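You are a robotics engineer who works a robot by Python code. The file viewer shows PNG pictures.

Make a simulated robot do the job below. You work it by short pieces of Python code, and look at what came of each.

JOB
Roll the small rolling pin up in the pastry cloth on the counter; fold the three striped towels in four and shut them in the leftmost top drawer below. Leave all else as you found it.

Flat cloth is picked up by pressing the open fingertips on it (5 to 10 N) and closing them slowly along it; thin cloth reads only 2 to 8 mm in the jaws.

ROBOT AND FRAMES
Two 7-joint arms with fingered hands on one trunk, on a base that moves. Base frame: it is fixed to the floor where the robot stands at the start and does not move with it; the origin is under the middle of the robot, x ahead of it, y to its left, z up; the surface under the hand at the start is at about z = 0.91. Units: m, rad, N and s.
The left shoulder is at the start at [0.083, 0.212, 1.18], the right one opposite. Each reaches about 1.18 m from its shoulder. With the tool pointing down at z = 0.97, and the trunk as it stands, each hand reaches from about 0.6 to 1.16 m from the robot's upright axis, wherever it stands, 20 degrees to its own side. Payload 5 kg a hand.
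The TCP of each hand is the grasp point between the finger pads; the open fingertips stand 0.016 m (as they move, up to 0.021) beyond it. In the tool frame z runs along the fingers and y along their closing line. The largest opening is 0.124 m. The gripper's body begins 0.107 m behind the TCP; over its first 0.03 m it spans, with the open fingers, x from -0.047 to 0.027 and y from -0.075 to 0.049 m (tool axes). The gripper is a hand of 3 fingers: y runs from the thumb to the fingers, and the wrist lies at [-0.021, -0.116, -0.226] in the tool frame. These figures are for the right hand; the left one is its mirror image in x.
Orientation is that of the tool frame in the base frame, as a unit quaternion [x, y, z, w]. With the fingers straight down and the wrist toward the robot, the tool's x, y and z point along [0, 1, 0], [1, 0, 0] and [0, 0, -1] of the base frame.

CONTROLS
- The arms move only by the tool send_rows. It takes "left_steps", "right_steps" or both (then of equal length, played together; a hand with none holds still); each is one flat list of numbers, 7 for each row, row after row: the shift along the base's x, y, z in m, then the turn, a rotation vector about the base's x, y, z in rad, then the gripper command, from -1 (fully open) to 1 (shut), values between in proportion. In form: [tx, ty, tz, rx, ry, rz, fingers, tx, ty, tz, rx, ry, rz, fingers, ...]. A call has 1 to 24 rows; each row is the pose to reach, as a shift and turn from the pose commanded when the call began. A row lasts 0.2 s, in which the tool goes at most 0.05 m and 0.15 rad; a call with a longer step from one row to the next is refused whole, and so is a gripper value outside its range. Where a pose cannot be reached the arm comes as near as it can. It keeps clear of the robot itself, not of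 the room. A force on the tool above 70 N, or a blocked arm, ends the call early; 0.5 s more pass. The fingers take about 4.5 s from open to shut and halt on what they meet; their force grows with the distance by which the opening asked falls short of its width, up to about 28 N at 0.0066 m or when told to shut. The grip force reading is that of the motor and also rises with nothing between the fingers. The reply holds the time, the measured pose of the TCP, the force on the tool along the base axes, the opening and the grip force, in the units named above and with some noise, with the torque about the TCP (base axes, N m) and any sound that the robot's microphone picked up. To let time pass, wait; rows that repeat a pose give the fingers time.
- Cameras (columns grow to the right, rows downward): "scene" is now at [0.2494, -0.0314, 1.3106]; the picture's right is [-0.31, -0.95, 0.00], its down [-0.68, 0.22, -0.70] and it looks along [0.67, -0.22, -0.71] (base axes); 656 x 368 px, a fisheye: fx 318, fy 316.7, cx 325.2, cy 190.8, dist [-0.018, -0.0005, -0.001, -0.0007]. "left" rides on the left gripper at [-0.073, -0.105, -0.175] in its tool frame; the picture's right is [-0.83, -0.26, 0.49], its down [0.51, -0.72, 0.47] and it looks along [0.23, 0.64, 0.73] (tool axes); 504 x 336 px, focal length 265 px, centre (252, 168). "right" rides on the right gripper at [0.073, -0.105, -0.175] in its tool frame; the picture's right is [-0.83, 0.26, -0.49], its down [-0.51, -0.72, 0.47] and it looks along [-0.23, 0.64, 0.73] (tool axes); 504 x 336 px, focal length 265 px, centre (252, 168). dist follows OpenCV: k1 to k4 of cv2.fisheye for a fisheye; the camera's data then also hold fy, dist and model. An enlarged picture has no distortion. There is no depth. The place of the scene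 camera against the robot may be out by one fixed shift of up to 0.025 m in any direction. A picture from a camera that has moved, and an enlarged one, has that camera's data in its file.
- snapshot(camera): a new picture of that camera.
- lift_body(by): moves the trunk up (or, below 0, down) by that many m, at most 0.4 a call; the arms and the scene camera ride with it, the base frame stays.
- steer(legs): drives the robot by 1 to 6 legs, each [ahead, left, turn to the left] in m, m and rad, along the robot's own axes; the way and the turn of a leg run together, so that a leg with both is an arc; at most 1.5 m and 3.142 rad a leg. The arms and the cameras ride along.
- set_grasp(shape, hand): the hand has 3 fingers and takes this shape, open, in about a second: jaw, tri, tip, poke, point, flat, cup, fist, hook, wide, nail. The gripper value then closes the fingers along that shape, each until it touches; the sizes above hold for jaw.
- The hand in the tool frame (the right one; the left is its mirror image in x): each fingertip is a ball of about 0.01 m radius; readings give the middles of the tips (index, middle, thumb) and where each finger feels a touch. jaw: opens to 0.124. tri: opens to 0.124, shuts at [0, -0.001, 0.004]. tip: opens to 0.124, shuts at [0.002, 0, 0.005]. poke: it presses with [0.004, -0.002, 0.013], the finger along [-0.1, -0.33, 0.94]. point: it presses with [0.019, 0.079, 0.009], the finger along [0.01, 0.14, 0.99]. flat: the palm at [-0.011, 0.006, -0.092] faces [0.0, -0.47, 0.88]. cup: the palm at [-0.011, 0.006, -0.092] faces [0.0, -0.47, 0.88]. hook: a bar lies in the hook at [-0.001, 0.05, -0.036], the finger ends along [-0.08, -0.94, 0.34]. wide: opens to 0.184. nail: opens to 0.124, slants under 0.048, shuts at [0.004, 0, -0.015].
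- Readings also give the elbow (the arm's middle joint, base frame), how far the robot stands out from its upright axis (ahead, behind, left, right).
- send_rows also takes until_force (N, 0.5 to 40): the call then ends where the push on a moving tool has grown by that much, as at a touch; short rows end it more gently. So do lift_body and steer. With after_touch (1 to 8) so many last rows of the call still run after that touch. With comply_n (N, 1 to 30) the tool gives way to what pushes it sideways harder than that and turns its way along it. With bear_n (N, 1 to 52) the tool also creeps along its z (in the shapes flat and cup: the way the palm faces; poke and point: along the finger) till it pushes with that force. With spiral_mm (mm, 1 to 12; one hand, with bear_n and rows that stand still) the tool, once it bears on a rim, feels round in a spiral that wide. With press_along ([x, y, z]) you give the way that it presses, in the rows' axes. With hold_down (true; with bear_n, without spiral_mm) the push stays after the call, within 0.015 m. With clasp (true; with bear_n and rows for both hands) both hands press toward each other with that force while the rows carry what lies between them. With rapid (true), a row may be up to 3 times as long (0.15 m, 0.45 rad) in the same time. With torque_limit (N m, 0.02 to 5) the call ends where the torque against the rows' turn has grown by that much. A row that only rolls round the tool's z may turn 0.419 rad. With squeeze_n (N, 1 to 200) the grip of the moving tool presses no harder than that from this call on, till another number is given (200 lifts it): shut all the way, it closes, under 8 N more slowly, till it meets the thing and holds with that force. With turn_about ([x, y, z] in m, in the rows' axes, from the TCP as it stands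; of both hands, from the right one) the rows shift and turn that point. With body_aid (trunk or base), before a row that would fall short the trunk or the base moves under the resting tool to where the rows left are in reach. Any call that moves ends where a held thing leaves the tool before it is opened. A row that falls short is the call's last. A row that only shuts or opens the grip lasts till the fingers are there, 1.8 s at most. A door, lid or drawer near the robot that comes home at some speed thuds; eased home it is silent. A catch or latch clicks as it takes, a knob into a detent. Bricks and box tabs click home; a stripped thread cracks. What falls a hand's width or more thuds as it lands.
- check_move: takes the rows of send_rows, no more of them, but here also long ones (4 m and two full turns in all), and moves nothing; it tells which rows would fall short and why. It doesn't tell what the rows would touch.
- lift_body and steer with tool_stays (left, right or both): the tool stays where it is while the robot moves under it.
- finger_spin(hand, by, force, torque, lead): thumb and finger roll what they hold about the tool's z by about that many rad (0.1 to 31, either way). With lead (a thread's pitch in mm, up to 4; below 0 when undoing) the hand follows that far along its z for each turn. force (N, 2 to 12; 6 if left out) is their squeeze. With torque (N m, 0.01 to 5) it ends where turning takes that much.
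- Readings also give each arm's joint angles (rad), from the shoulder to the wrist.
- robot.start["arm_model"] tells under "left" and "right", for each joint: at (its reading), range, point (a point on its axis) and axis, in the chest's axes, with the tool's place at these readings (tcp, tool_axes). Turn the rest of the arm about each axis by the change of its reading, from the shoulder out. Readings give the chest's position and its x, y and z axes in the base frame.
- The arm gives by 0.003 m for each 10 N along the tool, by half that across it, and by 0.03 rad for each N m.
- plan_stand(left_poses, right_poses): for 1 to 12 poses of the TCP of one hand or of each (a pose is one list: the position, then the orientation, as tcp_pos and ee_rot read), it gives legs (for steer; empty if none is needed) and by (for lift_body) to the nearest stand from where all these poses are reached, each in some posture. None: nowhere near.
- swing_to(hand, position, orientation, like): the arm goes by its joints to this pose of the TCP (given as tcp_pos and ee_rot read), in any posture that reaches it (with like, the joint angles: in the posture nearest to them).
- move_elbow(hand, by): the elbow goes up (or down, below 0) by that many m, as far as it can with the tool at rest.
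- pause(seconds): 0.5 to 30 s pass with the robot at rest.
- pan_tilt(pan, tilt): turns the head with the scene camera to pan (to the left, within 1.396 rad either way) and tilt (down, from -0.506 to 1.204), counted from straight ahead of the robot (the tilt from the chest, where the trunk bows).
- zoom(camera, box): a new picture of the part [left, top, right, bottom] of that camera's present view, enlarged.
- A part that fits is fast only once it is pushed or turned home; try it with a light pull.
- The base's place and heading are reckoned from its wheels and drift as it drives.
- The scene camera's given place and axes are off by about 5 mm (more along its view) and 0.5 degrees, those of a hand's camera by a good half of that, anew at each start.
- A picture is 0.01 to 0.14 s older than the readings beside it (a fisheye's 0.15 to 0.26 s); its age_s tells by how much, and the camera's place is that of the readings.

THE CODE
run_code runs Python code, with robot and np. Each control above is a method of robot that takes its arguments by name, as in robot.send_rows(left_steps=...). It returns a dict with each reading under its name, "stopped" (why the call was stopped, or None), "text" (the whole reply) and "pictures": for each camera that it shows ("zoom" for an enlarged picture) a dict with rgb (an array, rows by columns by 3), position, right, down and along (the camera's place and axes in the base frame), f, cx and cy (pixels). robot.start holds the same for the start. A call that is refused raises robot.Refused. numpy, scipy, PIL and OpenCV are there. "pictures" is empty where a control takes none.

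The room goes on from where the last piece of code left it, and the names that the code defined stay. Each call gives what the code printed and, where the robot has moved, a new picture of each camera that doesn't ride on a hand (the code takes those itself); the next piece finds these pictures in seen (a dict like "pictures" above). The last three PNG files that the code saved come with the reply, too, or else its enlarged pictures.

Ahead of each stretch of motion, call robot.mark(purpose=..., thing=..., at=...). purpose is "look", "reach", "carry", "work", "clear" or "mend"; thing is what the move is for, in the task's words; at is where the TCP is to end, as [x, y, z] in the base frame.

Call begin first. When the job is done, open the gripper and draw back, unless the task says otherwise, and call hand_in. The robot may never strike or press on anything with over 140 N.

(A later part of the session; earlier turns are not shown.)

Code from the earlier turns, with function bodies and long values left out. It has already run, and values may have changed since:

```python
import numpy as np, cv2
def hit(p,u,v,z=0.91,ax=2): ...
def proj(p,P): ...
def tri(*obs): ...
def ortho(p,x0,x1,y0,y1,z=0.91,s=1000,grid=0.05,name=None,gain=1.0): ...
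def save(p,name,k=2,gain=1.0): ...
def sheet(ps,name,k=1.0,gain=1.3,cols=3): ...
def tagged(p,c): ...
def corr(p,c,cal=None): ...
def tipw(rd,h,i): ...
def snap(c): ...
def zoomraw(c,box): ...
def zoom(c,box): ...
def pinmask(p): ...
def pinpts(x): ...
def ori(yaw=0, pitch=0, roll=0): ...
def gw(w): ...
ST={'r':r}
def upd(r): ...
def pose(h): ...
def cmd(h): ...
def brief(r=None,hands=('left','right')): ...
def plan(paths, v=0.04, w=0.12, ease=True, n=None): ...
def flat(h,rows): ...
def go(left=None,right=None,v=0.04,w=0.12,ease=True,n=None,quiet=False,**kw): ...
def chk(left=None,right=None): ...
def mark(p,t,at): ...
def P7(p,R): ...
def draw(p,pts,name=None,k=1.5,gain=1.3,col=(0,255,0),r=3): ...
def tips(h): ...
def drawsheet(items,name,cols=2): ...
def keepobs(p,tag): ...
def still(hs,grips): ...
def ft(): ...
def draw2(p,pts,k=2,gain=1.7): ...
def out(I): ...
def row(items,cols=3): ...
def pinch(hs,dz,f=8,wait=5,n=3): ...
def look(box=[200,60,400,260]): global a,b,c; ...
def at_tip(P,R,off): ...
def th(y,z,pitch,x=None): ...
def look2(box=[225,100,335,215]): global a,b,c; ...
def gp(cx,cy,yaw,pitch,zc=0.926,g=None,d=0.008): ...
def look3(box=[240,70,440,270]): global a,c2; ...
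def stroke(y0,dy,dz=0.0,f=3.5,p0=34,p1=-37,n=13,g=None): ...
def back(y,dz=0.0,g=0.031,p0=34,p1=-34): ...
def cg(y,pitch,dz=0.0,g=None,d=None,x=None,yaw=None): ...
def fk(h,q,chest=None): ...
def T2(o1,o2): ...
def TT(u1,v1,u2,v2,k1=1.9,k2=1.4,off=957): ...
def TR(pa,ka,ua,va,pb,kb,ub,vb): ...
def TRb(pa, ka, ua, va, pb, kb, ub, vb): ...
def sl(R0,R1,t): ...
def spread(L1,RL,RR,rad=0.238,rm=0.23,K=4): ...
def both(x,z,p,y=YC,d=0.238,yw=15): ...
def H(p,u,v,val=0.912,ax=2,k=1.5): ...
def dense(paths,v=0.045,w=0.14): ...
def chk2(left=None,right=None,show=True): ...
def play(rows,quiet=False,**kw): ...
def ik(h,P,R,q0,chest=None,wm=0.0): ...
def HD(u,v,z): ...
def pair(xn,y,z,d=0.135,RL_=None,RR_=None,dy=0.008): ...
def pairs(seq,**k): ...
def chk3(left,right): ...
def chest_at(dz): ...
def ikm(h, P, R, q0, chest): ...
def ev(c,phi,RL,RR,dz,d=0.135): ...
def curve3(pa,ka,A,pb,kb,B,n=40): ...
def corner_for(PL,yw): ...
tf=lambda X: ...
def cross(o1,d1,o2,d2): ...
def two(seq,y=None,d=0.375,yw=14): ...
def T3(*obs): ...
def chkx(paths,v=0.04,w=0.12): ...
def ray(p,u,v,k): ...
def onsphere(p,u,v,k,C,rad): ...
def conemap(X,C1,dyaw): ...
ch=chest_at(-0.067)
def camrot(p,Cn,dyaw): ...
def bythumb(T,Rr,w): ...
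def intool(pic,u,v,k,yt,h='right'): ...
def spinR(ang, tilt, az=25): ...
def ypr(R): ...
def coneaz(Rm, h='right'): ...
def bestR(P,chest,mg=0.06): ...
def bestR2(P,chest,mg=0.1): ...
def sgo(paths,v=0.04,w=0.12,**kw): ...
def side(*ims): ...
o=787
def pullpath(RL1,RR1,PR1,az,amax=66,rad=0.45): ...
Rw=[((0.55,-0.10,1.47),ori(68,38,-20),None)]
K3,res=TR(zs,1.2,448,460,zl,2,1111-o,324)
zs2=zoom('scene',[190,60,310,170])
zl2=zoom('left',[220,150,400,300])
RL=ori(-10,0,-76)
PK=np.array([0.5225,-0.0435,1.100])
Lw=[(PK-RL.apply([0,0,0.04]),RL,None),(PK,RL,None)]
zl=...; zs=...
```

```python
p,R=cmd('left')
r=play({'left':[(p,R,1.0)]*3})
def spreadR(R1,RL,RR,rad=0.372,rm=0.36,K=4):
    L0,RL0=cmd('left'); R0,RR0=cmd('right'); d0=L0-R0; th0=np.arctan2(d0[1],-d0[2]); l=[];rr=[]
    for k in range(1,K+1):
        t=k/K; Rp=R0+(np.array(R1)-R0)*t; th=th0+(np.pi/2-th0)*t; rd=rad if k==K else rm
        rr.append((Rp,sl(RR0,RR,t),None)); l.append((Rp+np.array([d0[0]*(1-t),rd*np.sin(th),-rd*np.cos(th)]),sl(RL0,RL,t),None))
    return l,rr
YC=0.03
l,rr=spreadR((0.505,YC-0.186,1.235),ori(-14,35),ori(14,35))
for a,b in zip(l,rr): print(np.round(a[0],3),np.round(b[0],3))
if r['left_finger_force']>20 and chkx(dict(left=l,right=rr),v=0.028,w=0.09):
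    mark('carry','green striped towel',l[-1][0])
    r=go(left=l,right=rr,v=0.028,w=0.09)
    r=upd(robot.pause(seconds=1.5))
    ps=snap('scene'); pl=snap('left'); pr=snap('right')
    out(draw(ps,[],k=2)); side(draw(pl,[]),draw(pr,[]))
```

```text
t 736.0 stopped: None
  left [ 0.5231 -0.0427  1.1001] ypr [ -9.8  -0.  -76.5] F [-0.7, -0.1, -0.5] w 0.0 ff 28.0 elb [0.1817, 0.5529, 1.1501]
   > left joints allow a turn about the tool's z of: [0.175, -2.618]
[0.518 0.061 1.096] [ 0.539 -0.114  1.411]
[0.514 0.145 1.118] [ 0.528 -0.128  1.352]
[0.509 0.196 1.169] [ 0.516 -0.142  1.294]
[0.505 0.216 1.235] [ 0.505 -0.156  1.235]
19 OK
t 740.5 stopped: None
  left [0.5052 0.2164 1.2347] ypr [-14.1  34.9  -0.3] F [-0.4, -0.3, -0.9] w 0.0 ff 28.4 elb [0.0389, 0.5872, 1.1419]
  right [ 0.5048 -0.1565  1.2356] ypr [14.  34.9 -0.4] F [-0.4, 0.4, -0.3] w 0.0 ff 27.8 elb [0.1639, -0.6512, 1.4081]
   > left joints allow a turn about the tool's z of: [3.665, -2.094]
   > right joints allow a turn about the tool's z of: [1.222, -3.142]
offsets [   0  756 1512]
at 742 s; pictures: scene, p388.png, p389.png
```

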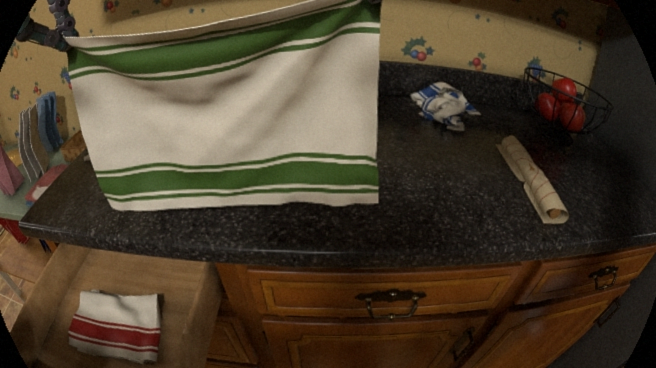

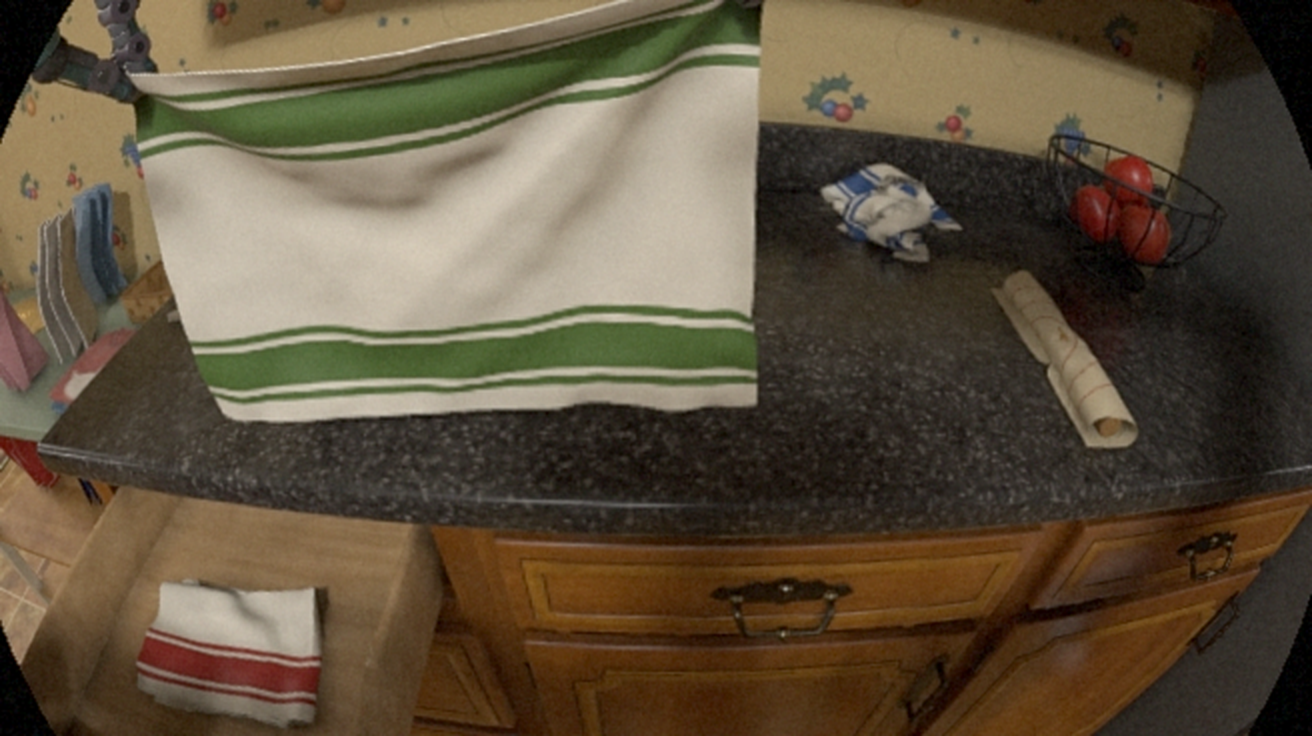

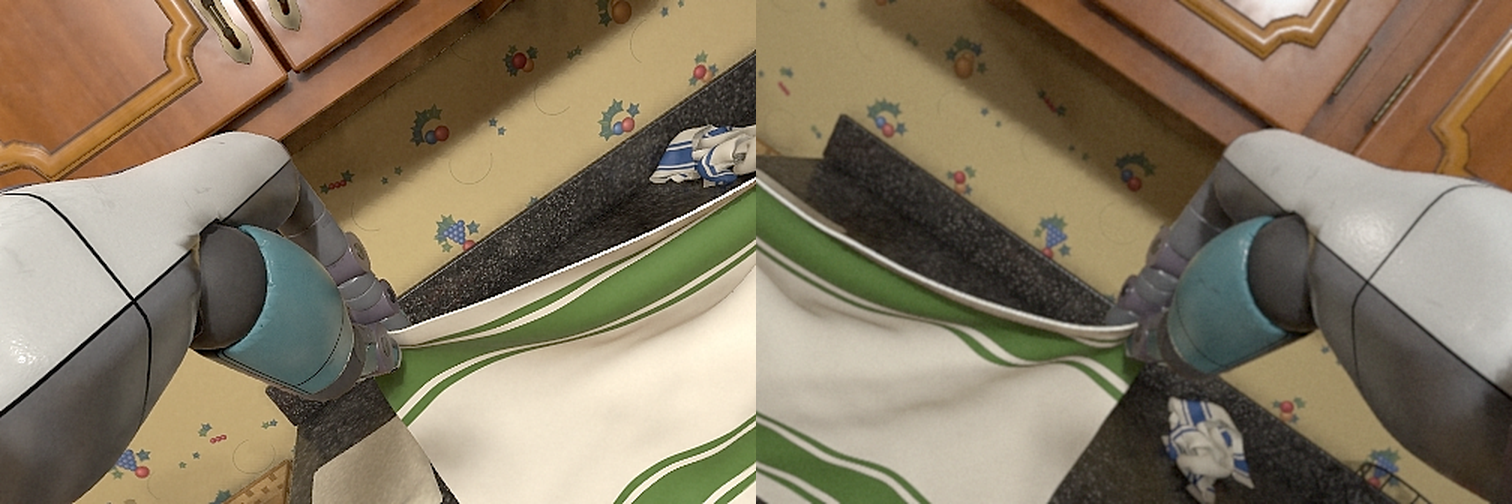

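```python
ps=snap('scene'); print([H(ps,u,v,0.52,0,2) for u,v in [(757,405),(600,403),(400,412),(240,420)]])
seqA=[(0.515,1.205,33),(0.542,1.179,32),(0.595,1.156,30),(0.66,1.108,28),(0.702,1.058,26)]
pa=two(seqA,y=YC,d=0.378)
seqB=[(0.72,1.035,26),(0.675,1.022,26),(0.625,0.995,27),(0.592,0.968,28),(0.578,0.952,28),(0.568,0.942,31)]
ok=chkx(two(seqA+seqB,y=YC,d=0.378),v=0.02)
if ok:
    mark('work','green striped towel',pa['left'][-1][0])
    r=go(**pa,v=0.018)
    ps=snap('scene'); pl=snap('left'); pr=snap('right')
    out(ortho(ps,0.45,0.85,-0.25,0.32,z=0.912,s=1500,gain=1.3)); side(draw(pl,[]),draw(pr,[]))
```

```text
[array([ 0.52  , -0.1837,  0.9658]), array([ 0.52  , -0.0756,  0.9674]), array([0.52  , 0.0723, 0.9572]), array([0.52  , 0.2275, 0.9446])]
28 OK
t 746.5 stopped: None
  left [0.7019 0.2191 1.0579] ypr [-14.2  26.3  -0.3] F [-0.3, -0.6, -0.5] w 0.0 ff 27.6 elb [0.1601, 0.559, 1.1671]
  right [ 0.7011 -0.1597  1.0581] ypr [13.8 25.9 -0.3] F [-0.5, 0.5, -0.6] w 0.0 ff 27.2 elb [0.3091, -0.601, 1.3401]
   > left joints allow a turn about the tool's z of: [3.491, -2.269]
   > right joints allow a turn about the tool's z of: [0.873, -0.698]
offsets [   0  756 1512]
at 747 s; pictures: scene, p390.png, p391.png
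```

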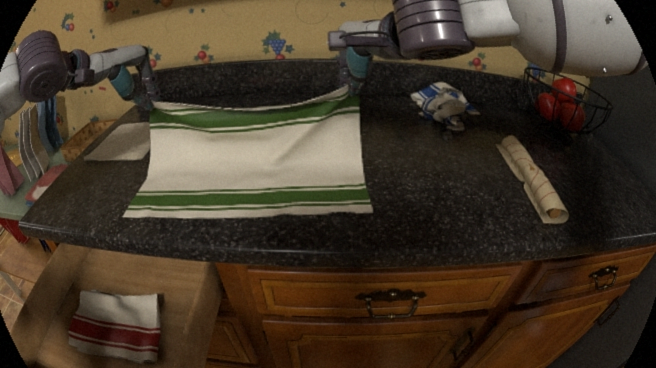

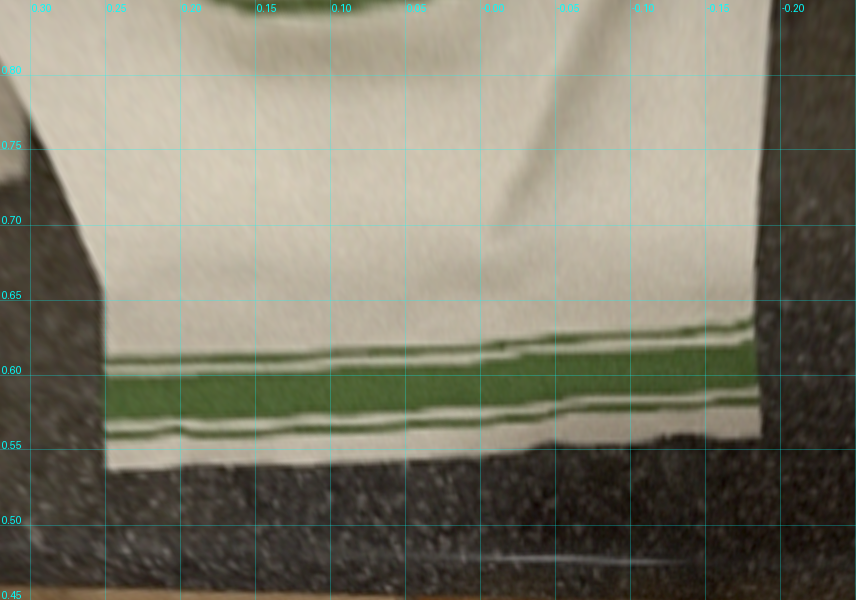

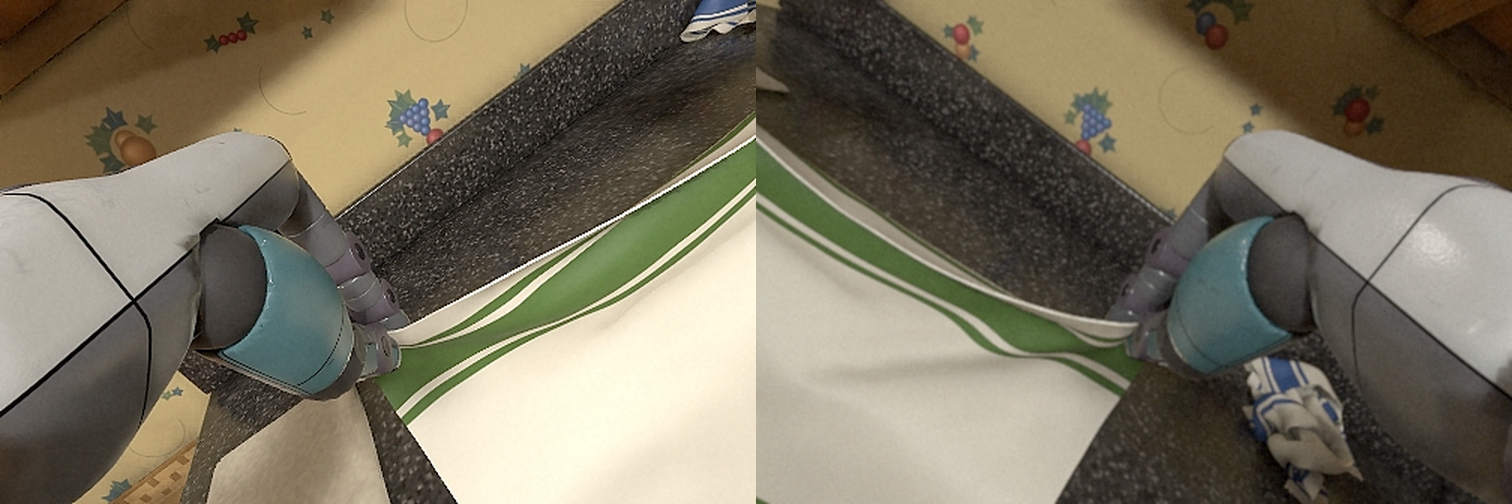

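```python
def twoxy(seq,y,d,dxl,dxr,yw=14):
    return dict(left=[((x+dxl,y+d/2,z),ori(-yw+3,p),None) for x,z,p in seq],right=[((x+dxr,y-d/2,z),ori(yw+3,p),None) for x,z,p in seq])
pb=twoxy(seqB,0.029,0.387,-0.007,0.012)
if chkx(pb,v=0.016):
    mark('work','green striped towel',pb['left'][-1][0])
    r=go(**pb,v=0.016)
    ps=snap('scene'); pl=snap('left'); pr=snap('right'); zs=zoom('scene',[100,110,400,260])
    out(draw(zs,[],k=2)); side(draw(pl,[]),draw(pr,[]))
```

```text
16 OK
t 751.0 stopped: None
  left [0.5612 0.2222 0.9416] ypr [-10.9  31.   -0.3] F [-0.3, -0.8, -0.6] w 0.0 ff 27.7 elb [0.0331, 0.589, 1.102]
  right [ 0.5794 -0.1644  0.9423] ypr [17.1 30.8 -0.2] F [-0.4, 0.9, -0.2] w 0.0 ff 28.5 elb [0.315, -0.6489, 1.2521]
   > left joints allow a turn about the tool's z of: [0.349, -1.92]
   > right joints allow a turn about the tool's z of: [1.396, -3.316]
offsets [   0  756 1512]
at 751 s; pictures: scene, p392.png, p393.png
```

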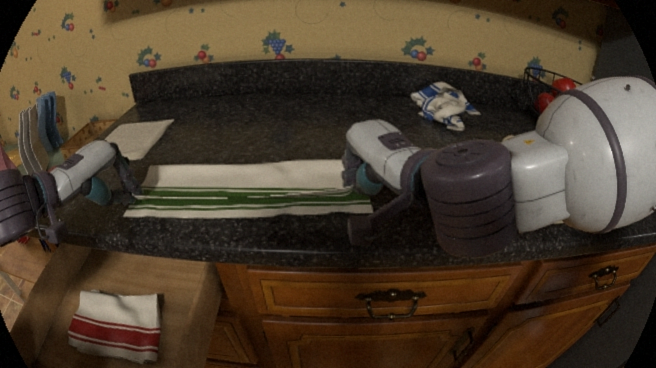

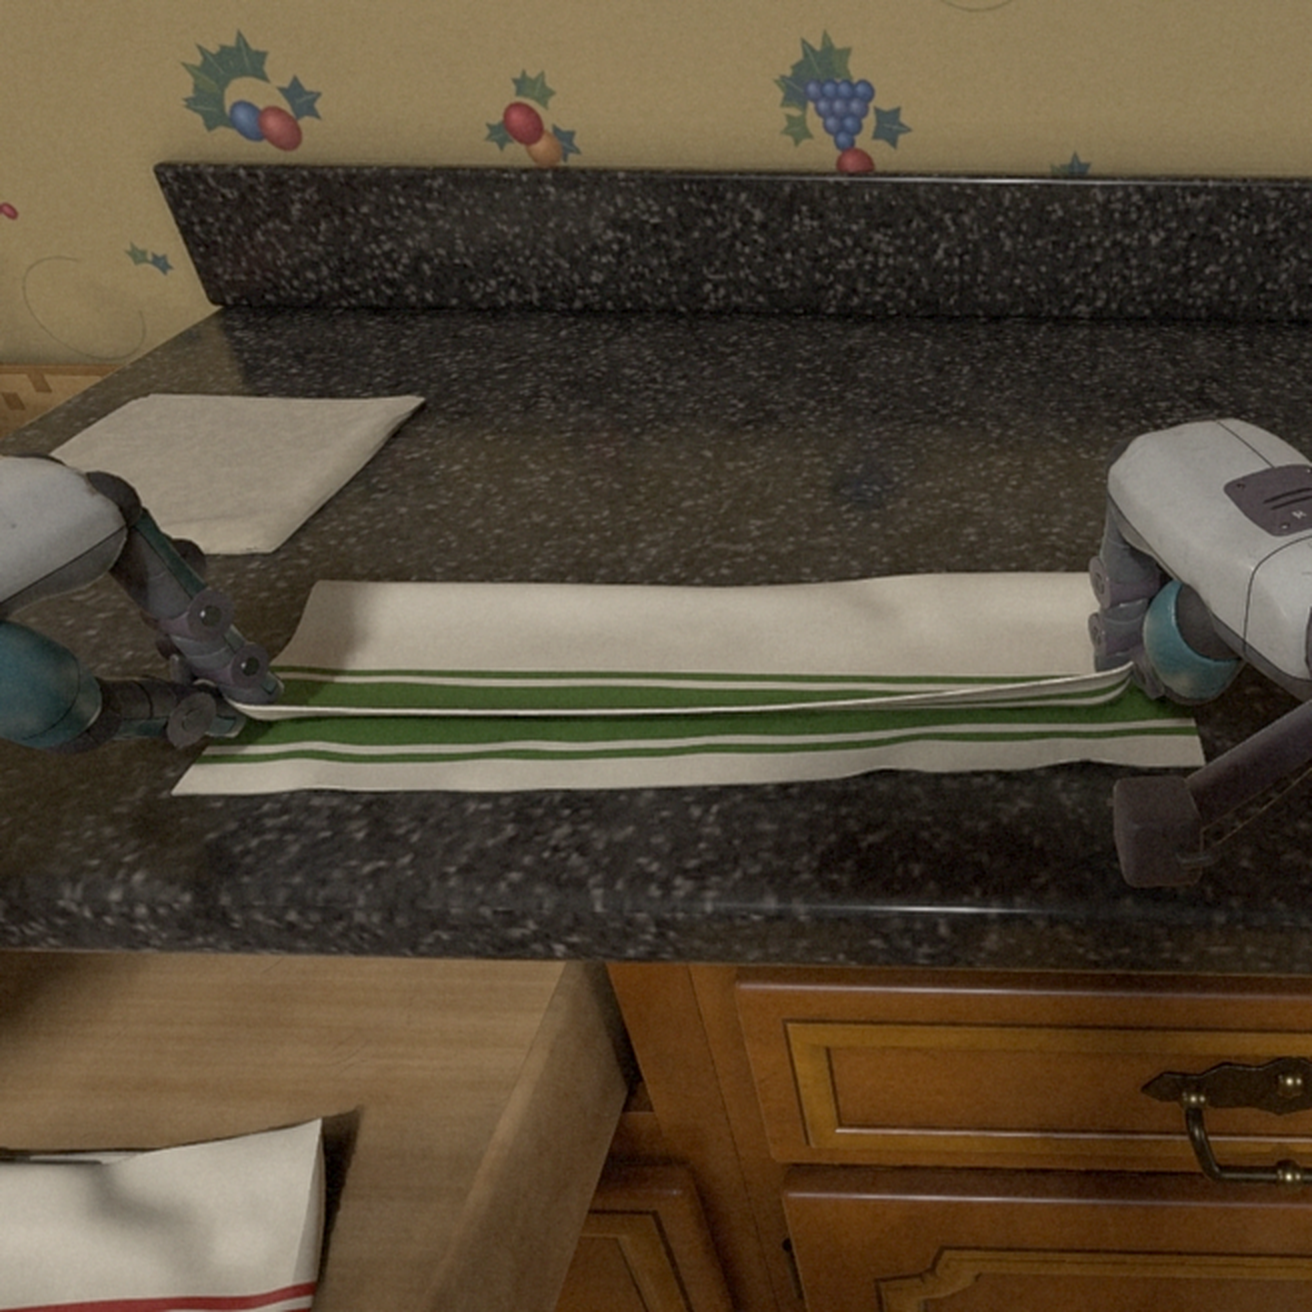

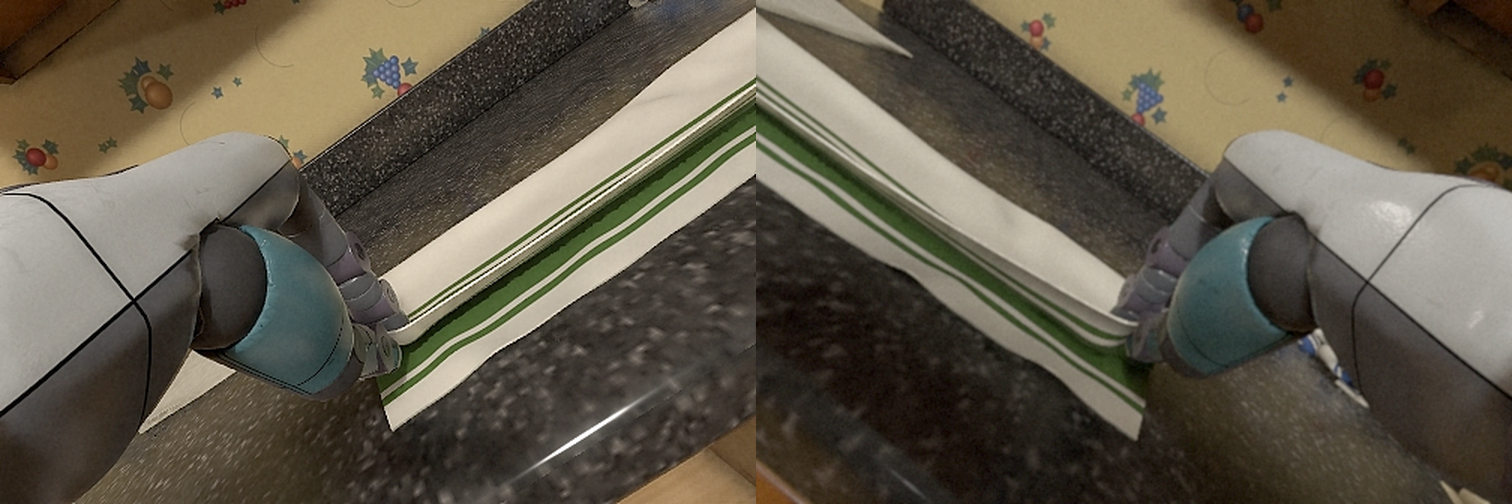

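```python
for nm,(u,v,z) in dict(foldL=(318,583,0.92),foldM=(700,586,0.92),foldR=(1080,574,0.92),hemL=(172,794,0.912),hemM=(700,786,0.912),hemR=(1205,765,0.912),stripeTopM=(600,671,0.917),stripeBotM=(600,757,0.912)).items(): print(nm,H(zs,u,v,z,2,2))
```

```text
foldL [0.6866 0.2525 0.92  ]
foldM [0.6854 0.0572 0.92  ]
foldR [ 0.6985 -0.1386  0.92  ]
hemL [0.5383 0.2447 0.912 ]
hemM [0.5438 0.0278 0.912 ]
hemR [ 0.5578 -0.187   0.912 ]
stripeTopM [0.617  0.0895 0.917 ]
stripeBotM [0.562  0.0749 0.912 ]
at 751 s; pictures: none, as the robot has not moved
```

```python
pL,RL=cmd('left'); pR,RR=cmd('right'); g=gw(0.026)
mark('clear','green striped towel',pL+[-0.05,0.02,0.06])
r=play({'left':[(pL+[0,0,0.002],RL,g),(pL+[0,0,0.004],RL,g),(pL+[0,0,0.004],RL,g)],'right':[(pR+[0,0,0.002],RR,g),(pR+[0,0,0.004],RR,g),(pR+[0,0,0.004],RR,g)]})
r=go(left=[(pL+[-0.026,0.012,0.011],RL,None),(pL+[-0.048,0.02,0.06],RL,None)],right=[(pR+[-0.026,-0.012,0.011],RR,None),(pR+[-0.048,-0.02,0.06],RR,None)],v=0.018)
ps=snap('scene'); pl=snap('left'); pr=snap('right'); zs=zoom('scene',[100,110,400,260])
out(ortho(zs,0.48,0.76,-0.25,0.32,z=0.915,s=2000,gain=1.3)); side(draw(pl,[]),draw(pr,[]))
```

```text
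t 752.3 stopped: None
  left [0.5615 0.2228 0.9458] ypr [-10.9  31.   -0.3] F [-0.5, 0.1, -0.5] w 0.026 ff 0.0 elb [0.032, 0.5889, 1.1031]
  right [ 0.5798 -0.1644  0.9462] ypr [17.1 30.7 -0.2] F [-0.6, 0.5, -0.3] w 0.0255 ff 0.0 elb [0.3128, -0.649, 1.2551]
   > left joints allow a turn about the tool's z of: [0.349, -1.92]
   > right joints allow a turn about the tool's z of: [1.396, -3.316]
t 753.4 stopped: None
  left [0.5282 0.2372 0.9589] ypr [-10.9  31.   -0.3] F [-0.7, 0.1, -0.3] w 0.0262 ff 0.1 elb [-0.0149, 0.5888, 1.0918]
  right [ 0.5547 -0.1757  0.9541] ypr [17.1 30.7 -0.2] F [-0.5, 0.3, 0.1] w 0.0253 ff 0.1 elb [0.2949, -0.664, 1.2569]
   > right hand out of reach, approached as far as the arm can: row 3 (row 3: joint 4 at its end (1 is at the shoulder); short by 0.01 m and 0.0 rad)
   > left joints allow a turn about the tool's z of: [0.349, -0.175]
   > right joints allow a turn about the tool's z of: [0.0, -3.665]
offsets [   0  756 1512]
at 753 s; pictures: scene, p394.png, p395.png
```

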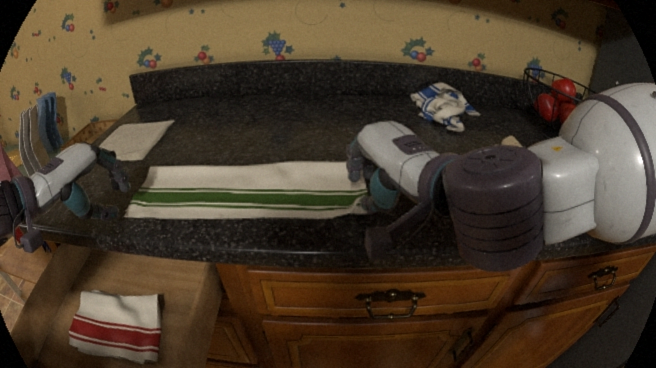

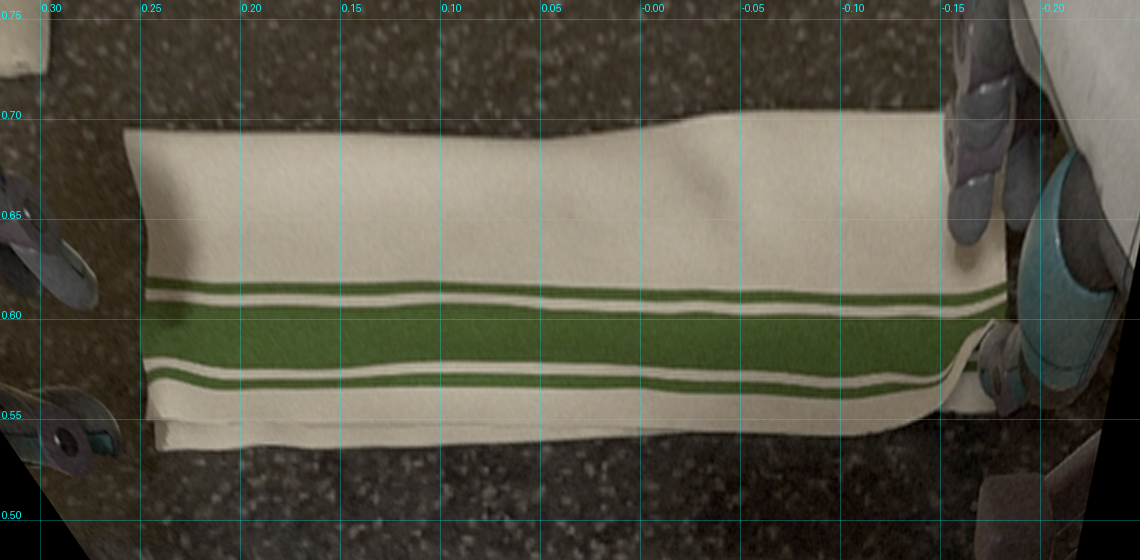

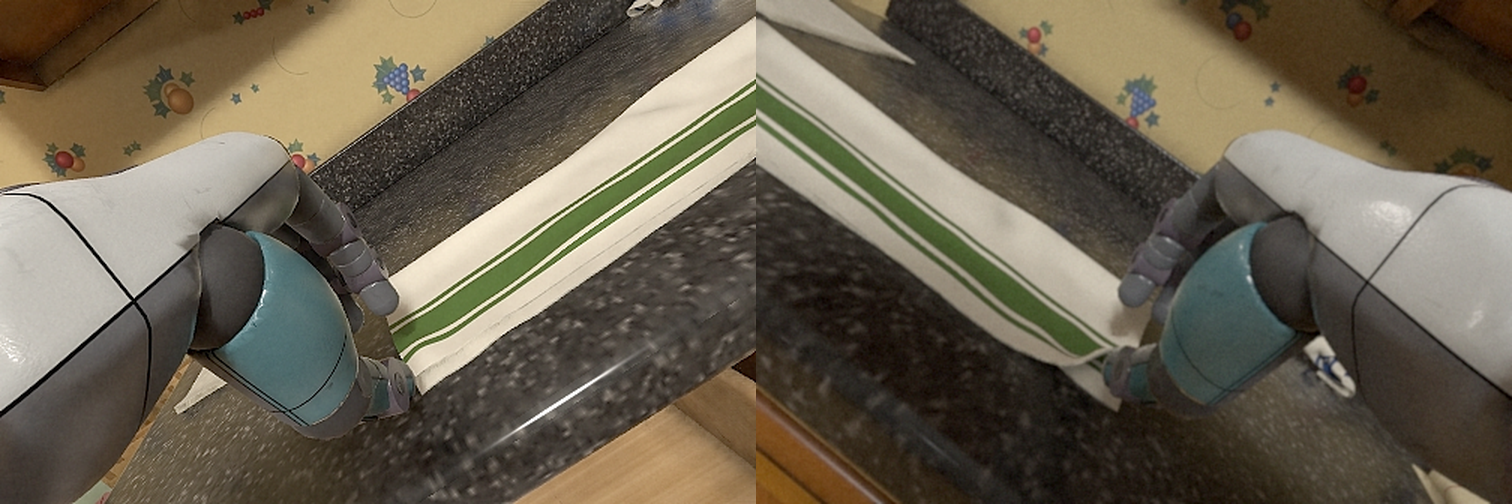

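```python
RS=ori(-88,0.5,7); PC=np.array([0.616,0.030,0.942])
pL,RL=cmd('left'); pR,RR=cmd('right')
Lw=[(pL+[0.0,0.012,0.025],sl(RL,RS,0.05),None),((0.57,0.16,1.03),sl(RL,RS,0.55),gw(0.045)),(PC+[0,0,0.04],RS,gw(0.062))]
Rw=[((0.556,-0.215,0.955),ori(22,26),None),((0.60,-0.29,1.02),ori(35,20),None),((0.66,-0.36,1.07),ori(45,15),None)]
if chkx(dict(left=Lw,right=Rw),v=0.025,w=0.11):
    mark('reach','green striped towel',PC)
    r=go(left=Lw,right=Rw,v=0.025,w=0.11)
    ps=snap('scene'); pl=snap('left'); zs=zoom('scene',[100,110,400,260])
    out(ortho(zs,0.48,0.76,-0.25,0.32,z=0.917,s=2000,gain=1.3)); out(ortho(pl,0.48,0.76,-0.25,0.32,z=0.917,s=2000,gain=1.3))
```

```text
16 OK
t 757.2 stopped: None
  left [0.6166 0.0301 0.9819] ypr [-88.2   0.5   7.2] F [-0.5, -0.4, -0.3] w 0.0604 ff 0.0 elb [0.3071, 0.4741, 1.175]
  right [ 0.6594 -0.3605  1.0695] ypr [45.1 15.2  0.5] F [-0.1, 0.5, -0.3] w 0.0251 ff 0.0 elb [0.175, -0.724, 1.2881]
   > left joints allow a turn about the tool's z of: [1.571, -2.793]
   > right joints allow a turn about the tool's z of: [0.524, -2.967]
at 757 s; pictures: scene, p396.png, p397.png
```

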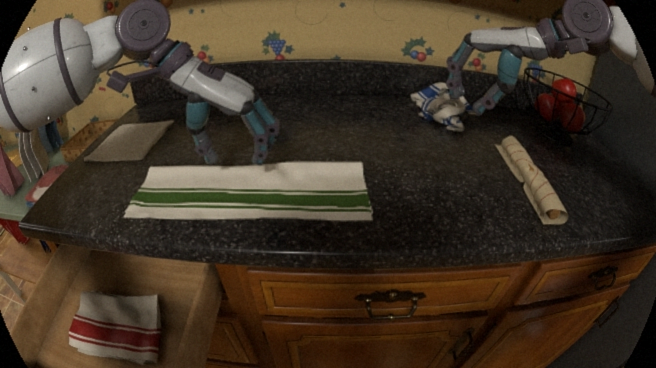

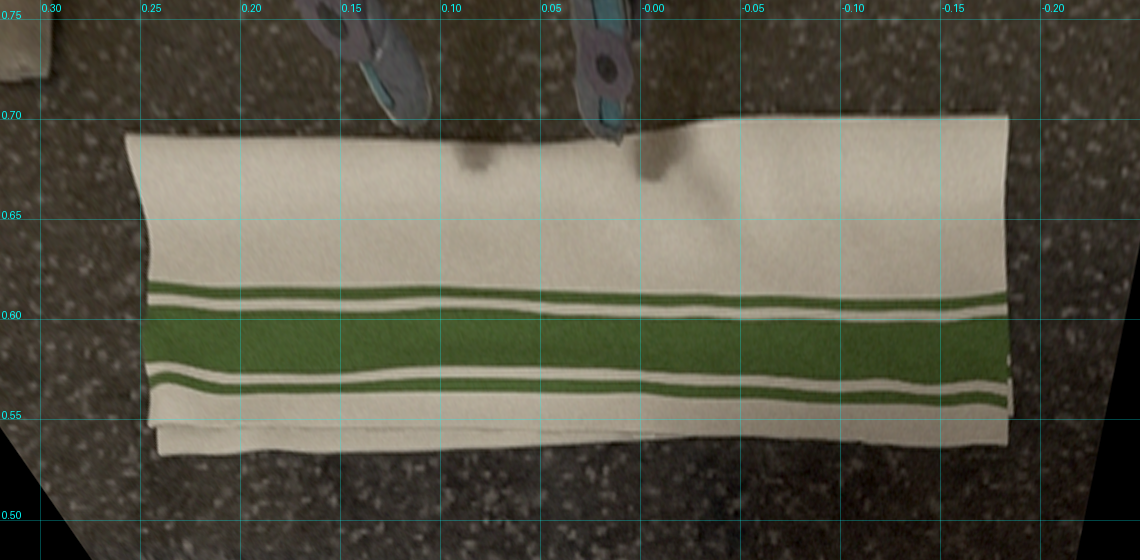

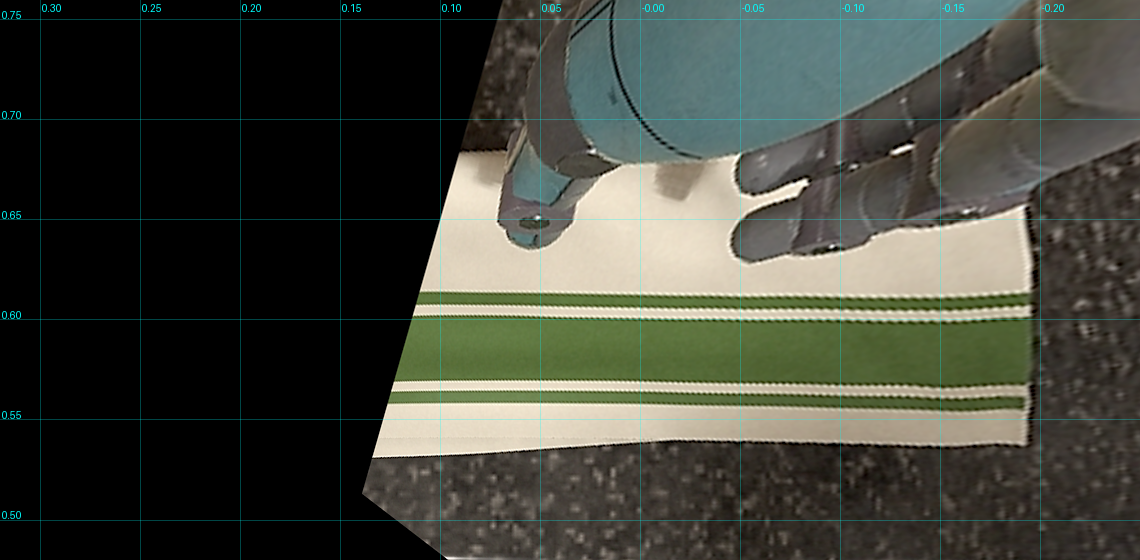

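```python
RS=ori(-89,0.5,7); PC=np.array([0.612,0.027,0.942])
if chkx(dict(left=[(PC,RS,None),(PC-[0,0,0.02],RS,None)]),v=0.015):
    mark('reach','green striped towel',PC-[0,0,0.01])
    r=go(left=[(PC,RS,None)],v=0.015,quiet=True)
    r=pinch(['left'],0.008)
    pl=snap('left'); zs=zoom('scene',[150,110,350,240])
    side(draw(zs,[],k=1.2),draw(pl,[]))
```

```text
5 OK
t 763.4 stopped: None
  left [0.6134 0.0266 0.9303] ypr [-89.1   0.7   7.4] F [0.8, -0.2, 8.2] w 0.0 ff 28.0 elb [0.309, 0.4749, 1.1581]
   > left joints allow a turn about the tool's z of: [1.571, -2.793]
offsets [   0  787 1543]
at 764 s; pictures: scene, p398.png
```

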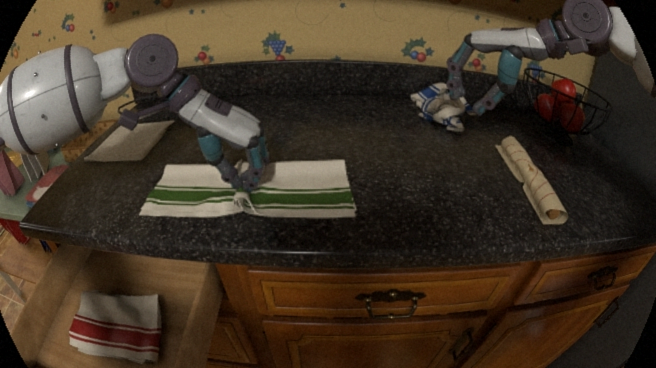

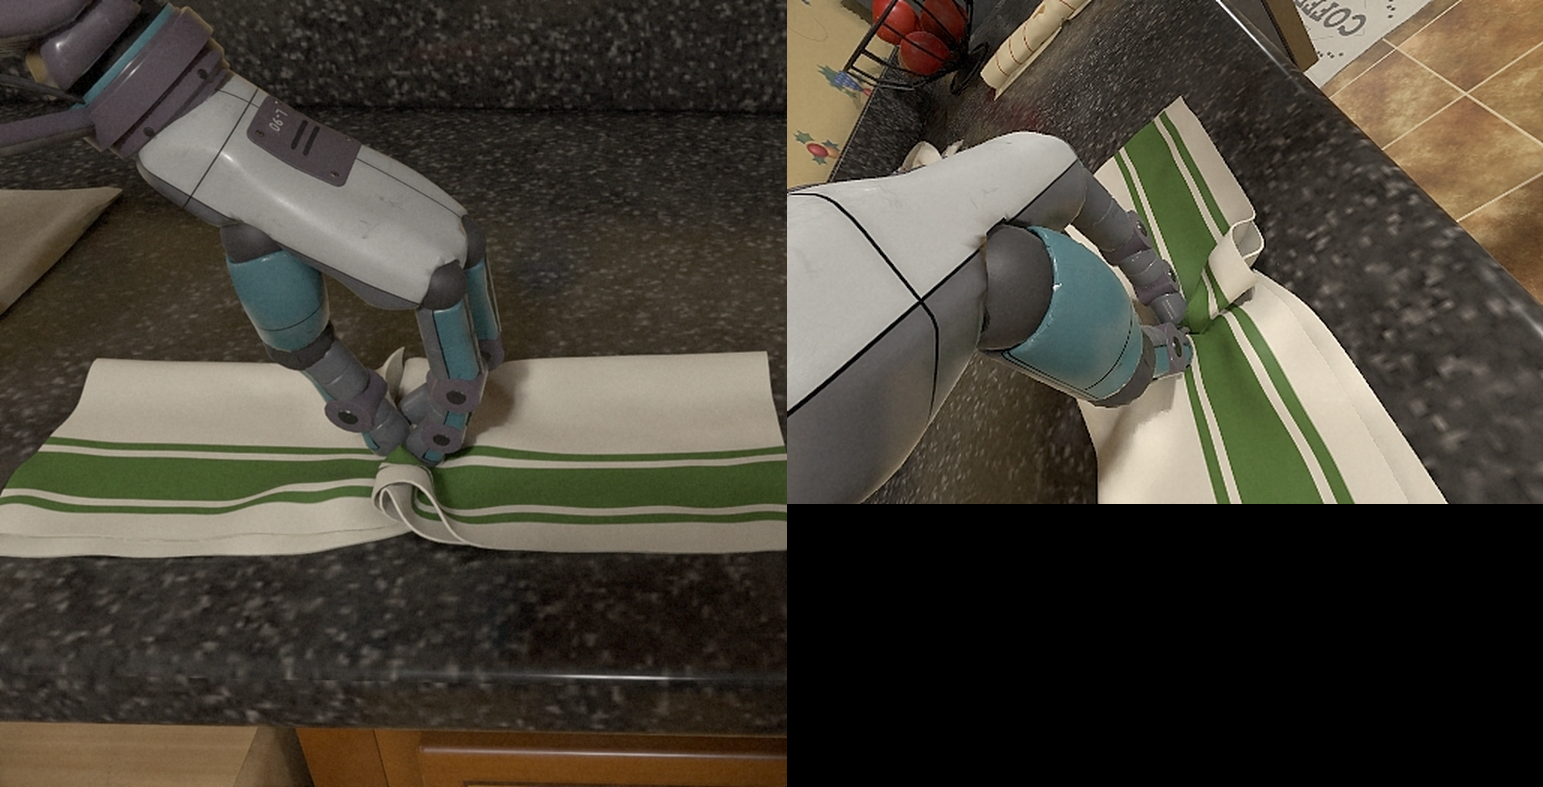

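```python
p,R=pose('left')
Lw=[(np.array([0.612,0.027,0.96]),RS,None),(np.array([0.612,0.027,1.158]),RS,None)]
if chkx(dict(left=Lw),v=0.014):
    mark('carry','green striped towel',Lw[-1][0])
    r=go(left=Lw,v=0.014)
    pl=snap('left'); pr=snap('right'); zs=zoom('scene',[130,10,350,230])
    side(draw(zs,[],k=1.2),draw(pl,[],k=1.2),draw(pr,[],k=1.2))
```

```text
19 OK
t 767.8 stopped: None
  left [0.6122 0.028  1.1528] ypr [-89.2   0.2   6.8] F [-0.6, 0.2, -1.0] w 0.0 ff 27.9 elb [0.3122, 0.449, 1.2459]
   > left joints allow a turn about the tool's z of: [1.047, -2.618]
offsets [   0  787 1391 1995]
at 768 s; pictures: scene, p399.png
```

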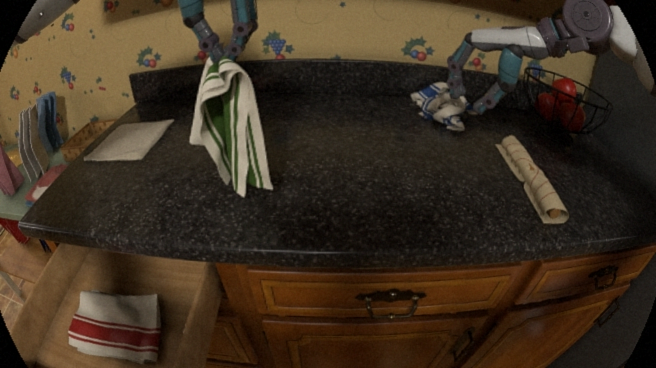

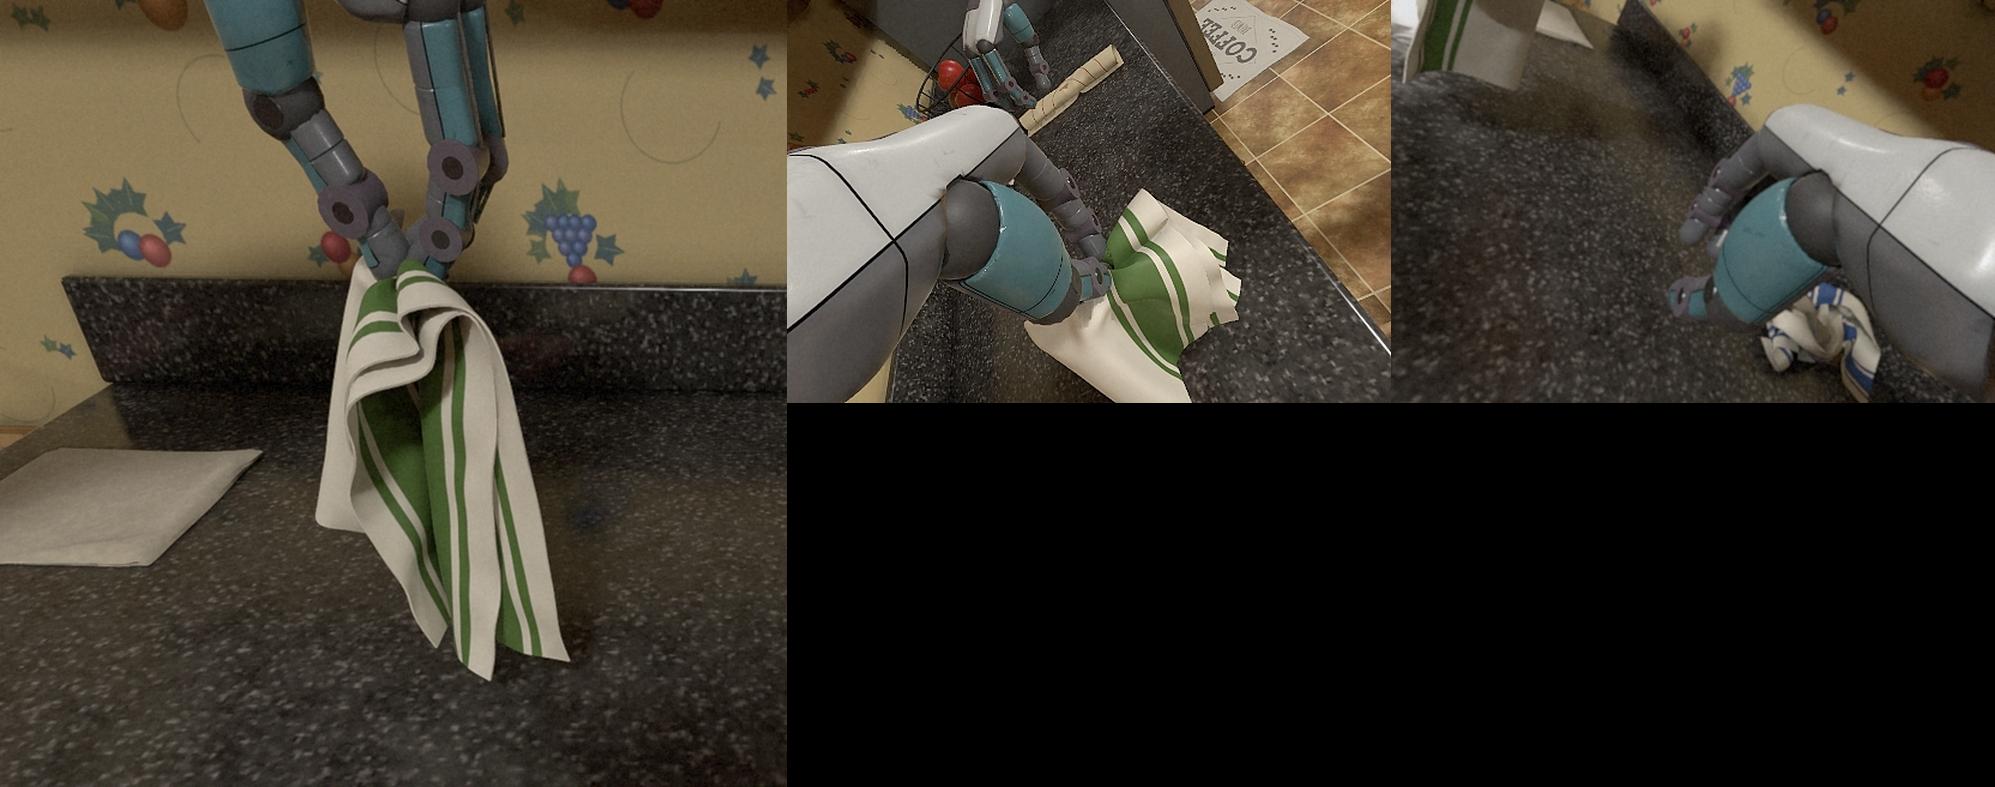

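```python
ps=snap('scene'); out(ortho(ps,0.12,0.56,0.0,0.56,z=0.735,s=1500,gain=1.6))
qL=np.array(ST['r']['left_joint angles'])
for bx in (-0.086,-0.15,-0.2):
  Bx=np.array([bx,-0.098,0])
  for Rr in (ori(-90,0.5,7),ori(-90,0.5,0),ori(-90,0,-8)):
    s=''
    for P in [(0.265,0.415,0.972),(0.265,0.35,0.90),(0.265,0.285,0.833),(0.265,0.235,0.768),(0.265,0.185,0.751)]:
        q,e,m,j,el=ikm('left',np.array(P)-Bx,Rr,qL,ch); s+=' | e%.3f m%.2f j%d'%(e,m,j)
    print(bx,ypr(Rr),s)
```

```text
-0.086 [-90.   0.   7.]  | e0.000 m0.34 j4 | e0.000 m0.19 j4 | e0.000 m0.07 j4 | e0.000 m0.02 j4 | e0.011 m0.00 j4
-0.086 [-90.   0.   0.]  | e0.000 m0.34 j6 | e0.000 m0.23 j4 | e0.000 m0.12 j4 | e0.000 m0.07 j4 | e0.000 m0.02 j4
-0.086 [-90.   0.  -8.]  | e0.000 m0.28 j6 | e0.000 m0.27 j4 | e0.000 m0.17 j4 | e0.000 m0.13 j4 | e0.000 m0.08 j4
-0.15 [-90.   0.   7.]  | e0.000 m0.41 j6 | e0.000 m0.29 j4 | e0.000 m0.18 j4 | e0.000 m0.13 j4 | e0.000 m0.08 j4
-0.15 [-90.   0.   0.]  | e0.000 m0.35 j6 | e0.000 m0.34 j4 | e0.000 m0.23 j4 | e0.000 m0.19 j4 | e0.000 m0.14 j4
-0.15 [-90.   0.  -8.]  | e0.000 m0.31 j6 | e0.000 m0.39 j4 | e0.000 m0.29 j4 | e0.000 m0.25 j4 | e0.000 m0.20 j4
-0.2 [-90.   0.   7.]  | e0.000 m0.46 j6 | e0.000 m0.38 j4 | e0.000 m0.27 j4 | e0.000 m0.23 j4 | e0.000 m0.18 j4
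-0.2 [-90.   0.   0.]  | e0.000 m0.39 j6 | e0.000 m0.43 j4 | e0.000 m0.33 j4 | e0.000 m0.29 j4 | e0.000 m0.24 j4
-0.2 [-90.   0.  -8.]  | e0.000 m0.32 j6 | e0.000 m0.43 j1 | e0.000 m0.35 j1 | e0.000 m0.35 j1 | e0.000 m0.31 j4
at 771 s; pictures: p400.png
```

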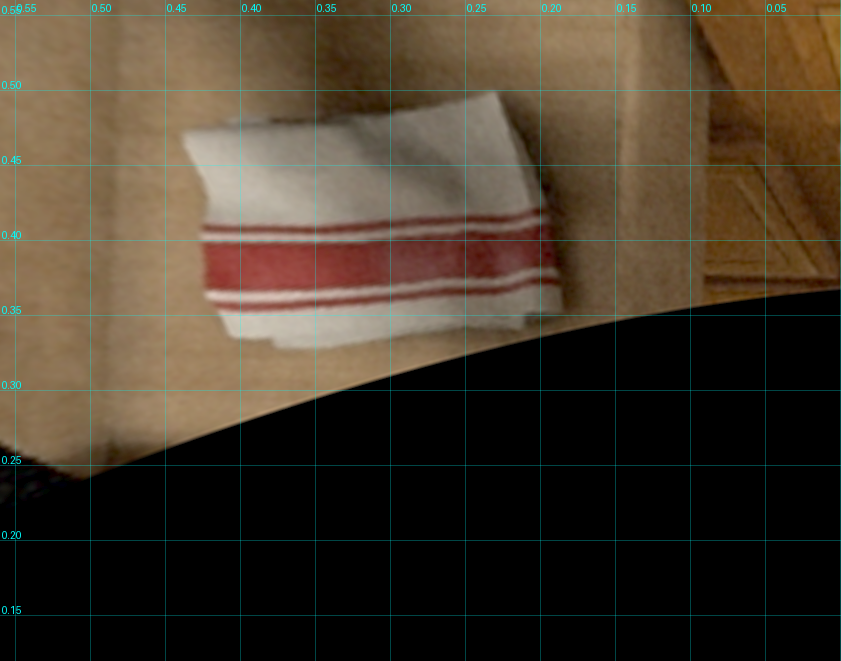

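```python
RD2=ori(-89,0.5,4)
Lw=[((0.52,0.17,1.16),RS,None),((0.415,0.33,1.15),RD2,None),((0.395,0.40,1.08),RD2,None),((0.397,0.415,0.992),RD2,None)]
Lay=[((0.399,0.405,0.95),RD2,None),((0.40,0.35,0.915),RD2,None),((0.402,0.285,0.848),RD2,None),((0.404,0.235,0.787),RD2,None),((0.405,0.192,0.768),RD2,None)]
if chkx(dict(left=Lw+Lay),v=0.025):
    mark('carry','green striped towel',Lay[-1][0])
    r=go(left=Lw,v=0.024)
    r=upd(robot.pause(seconds=1))
    pl=snap('left'); zs=zoom('scene',[0,150,220,368])
    side(draw(zs,[],k=1.3,gain=1.6),draw(pl,[],k=1.8))
```

```text
41 OK
t 776.9 stopped: None
  left [0.3965 0.4149 0.9864] ypr [-89.1   0.3   3.4] F [-0.2, 0.0, -0.5] w 0.0 ff 27.5 elb [-0.021, 0.5892, 1.095]
   > left joints allow a turn about the tool's z of: [0.873, -2.793]
offsets [   0  852 1759]
at 778 s; pictures: scene, p401.png
```

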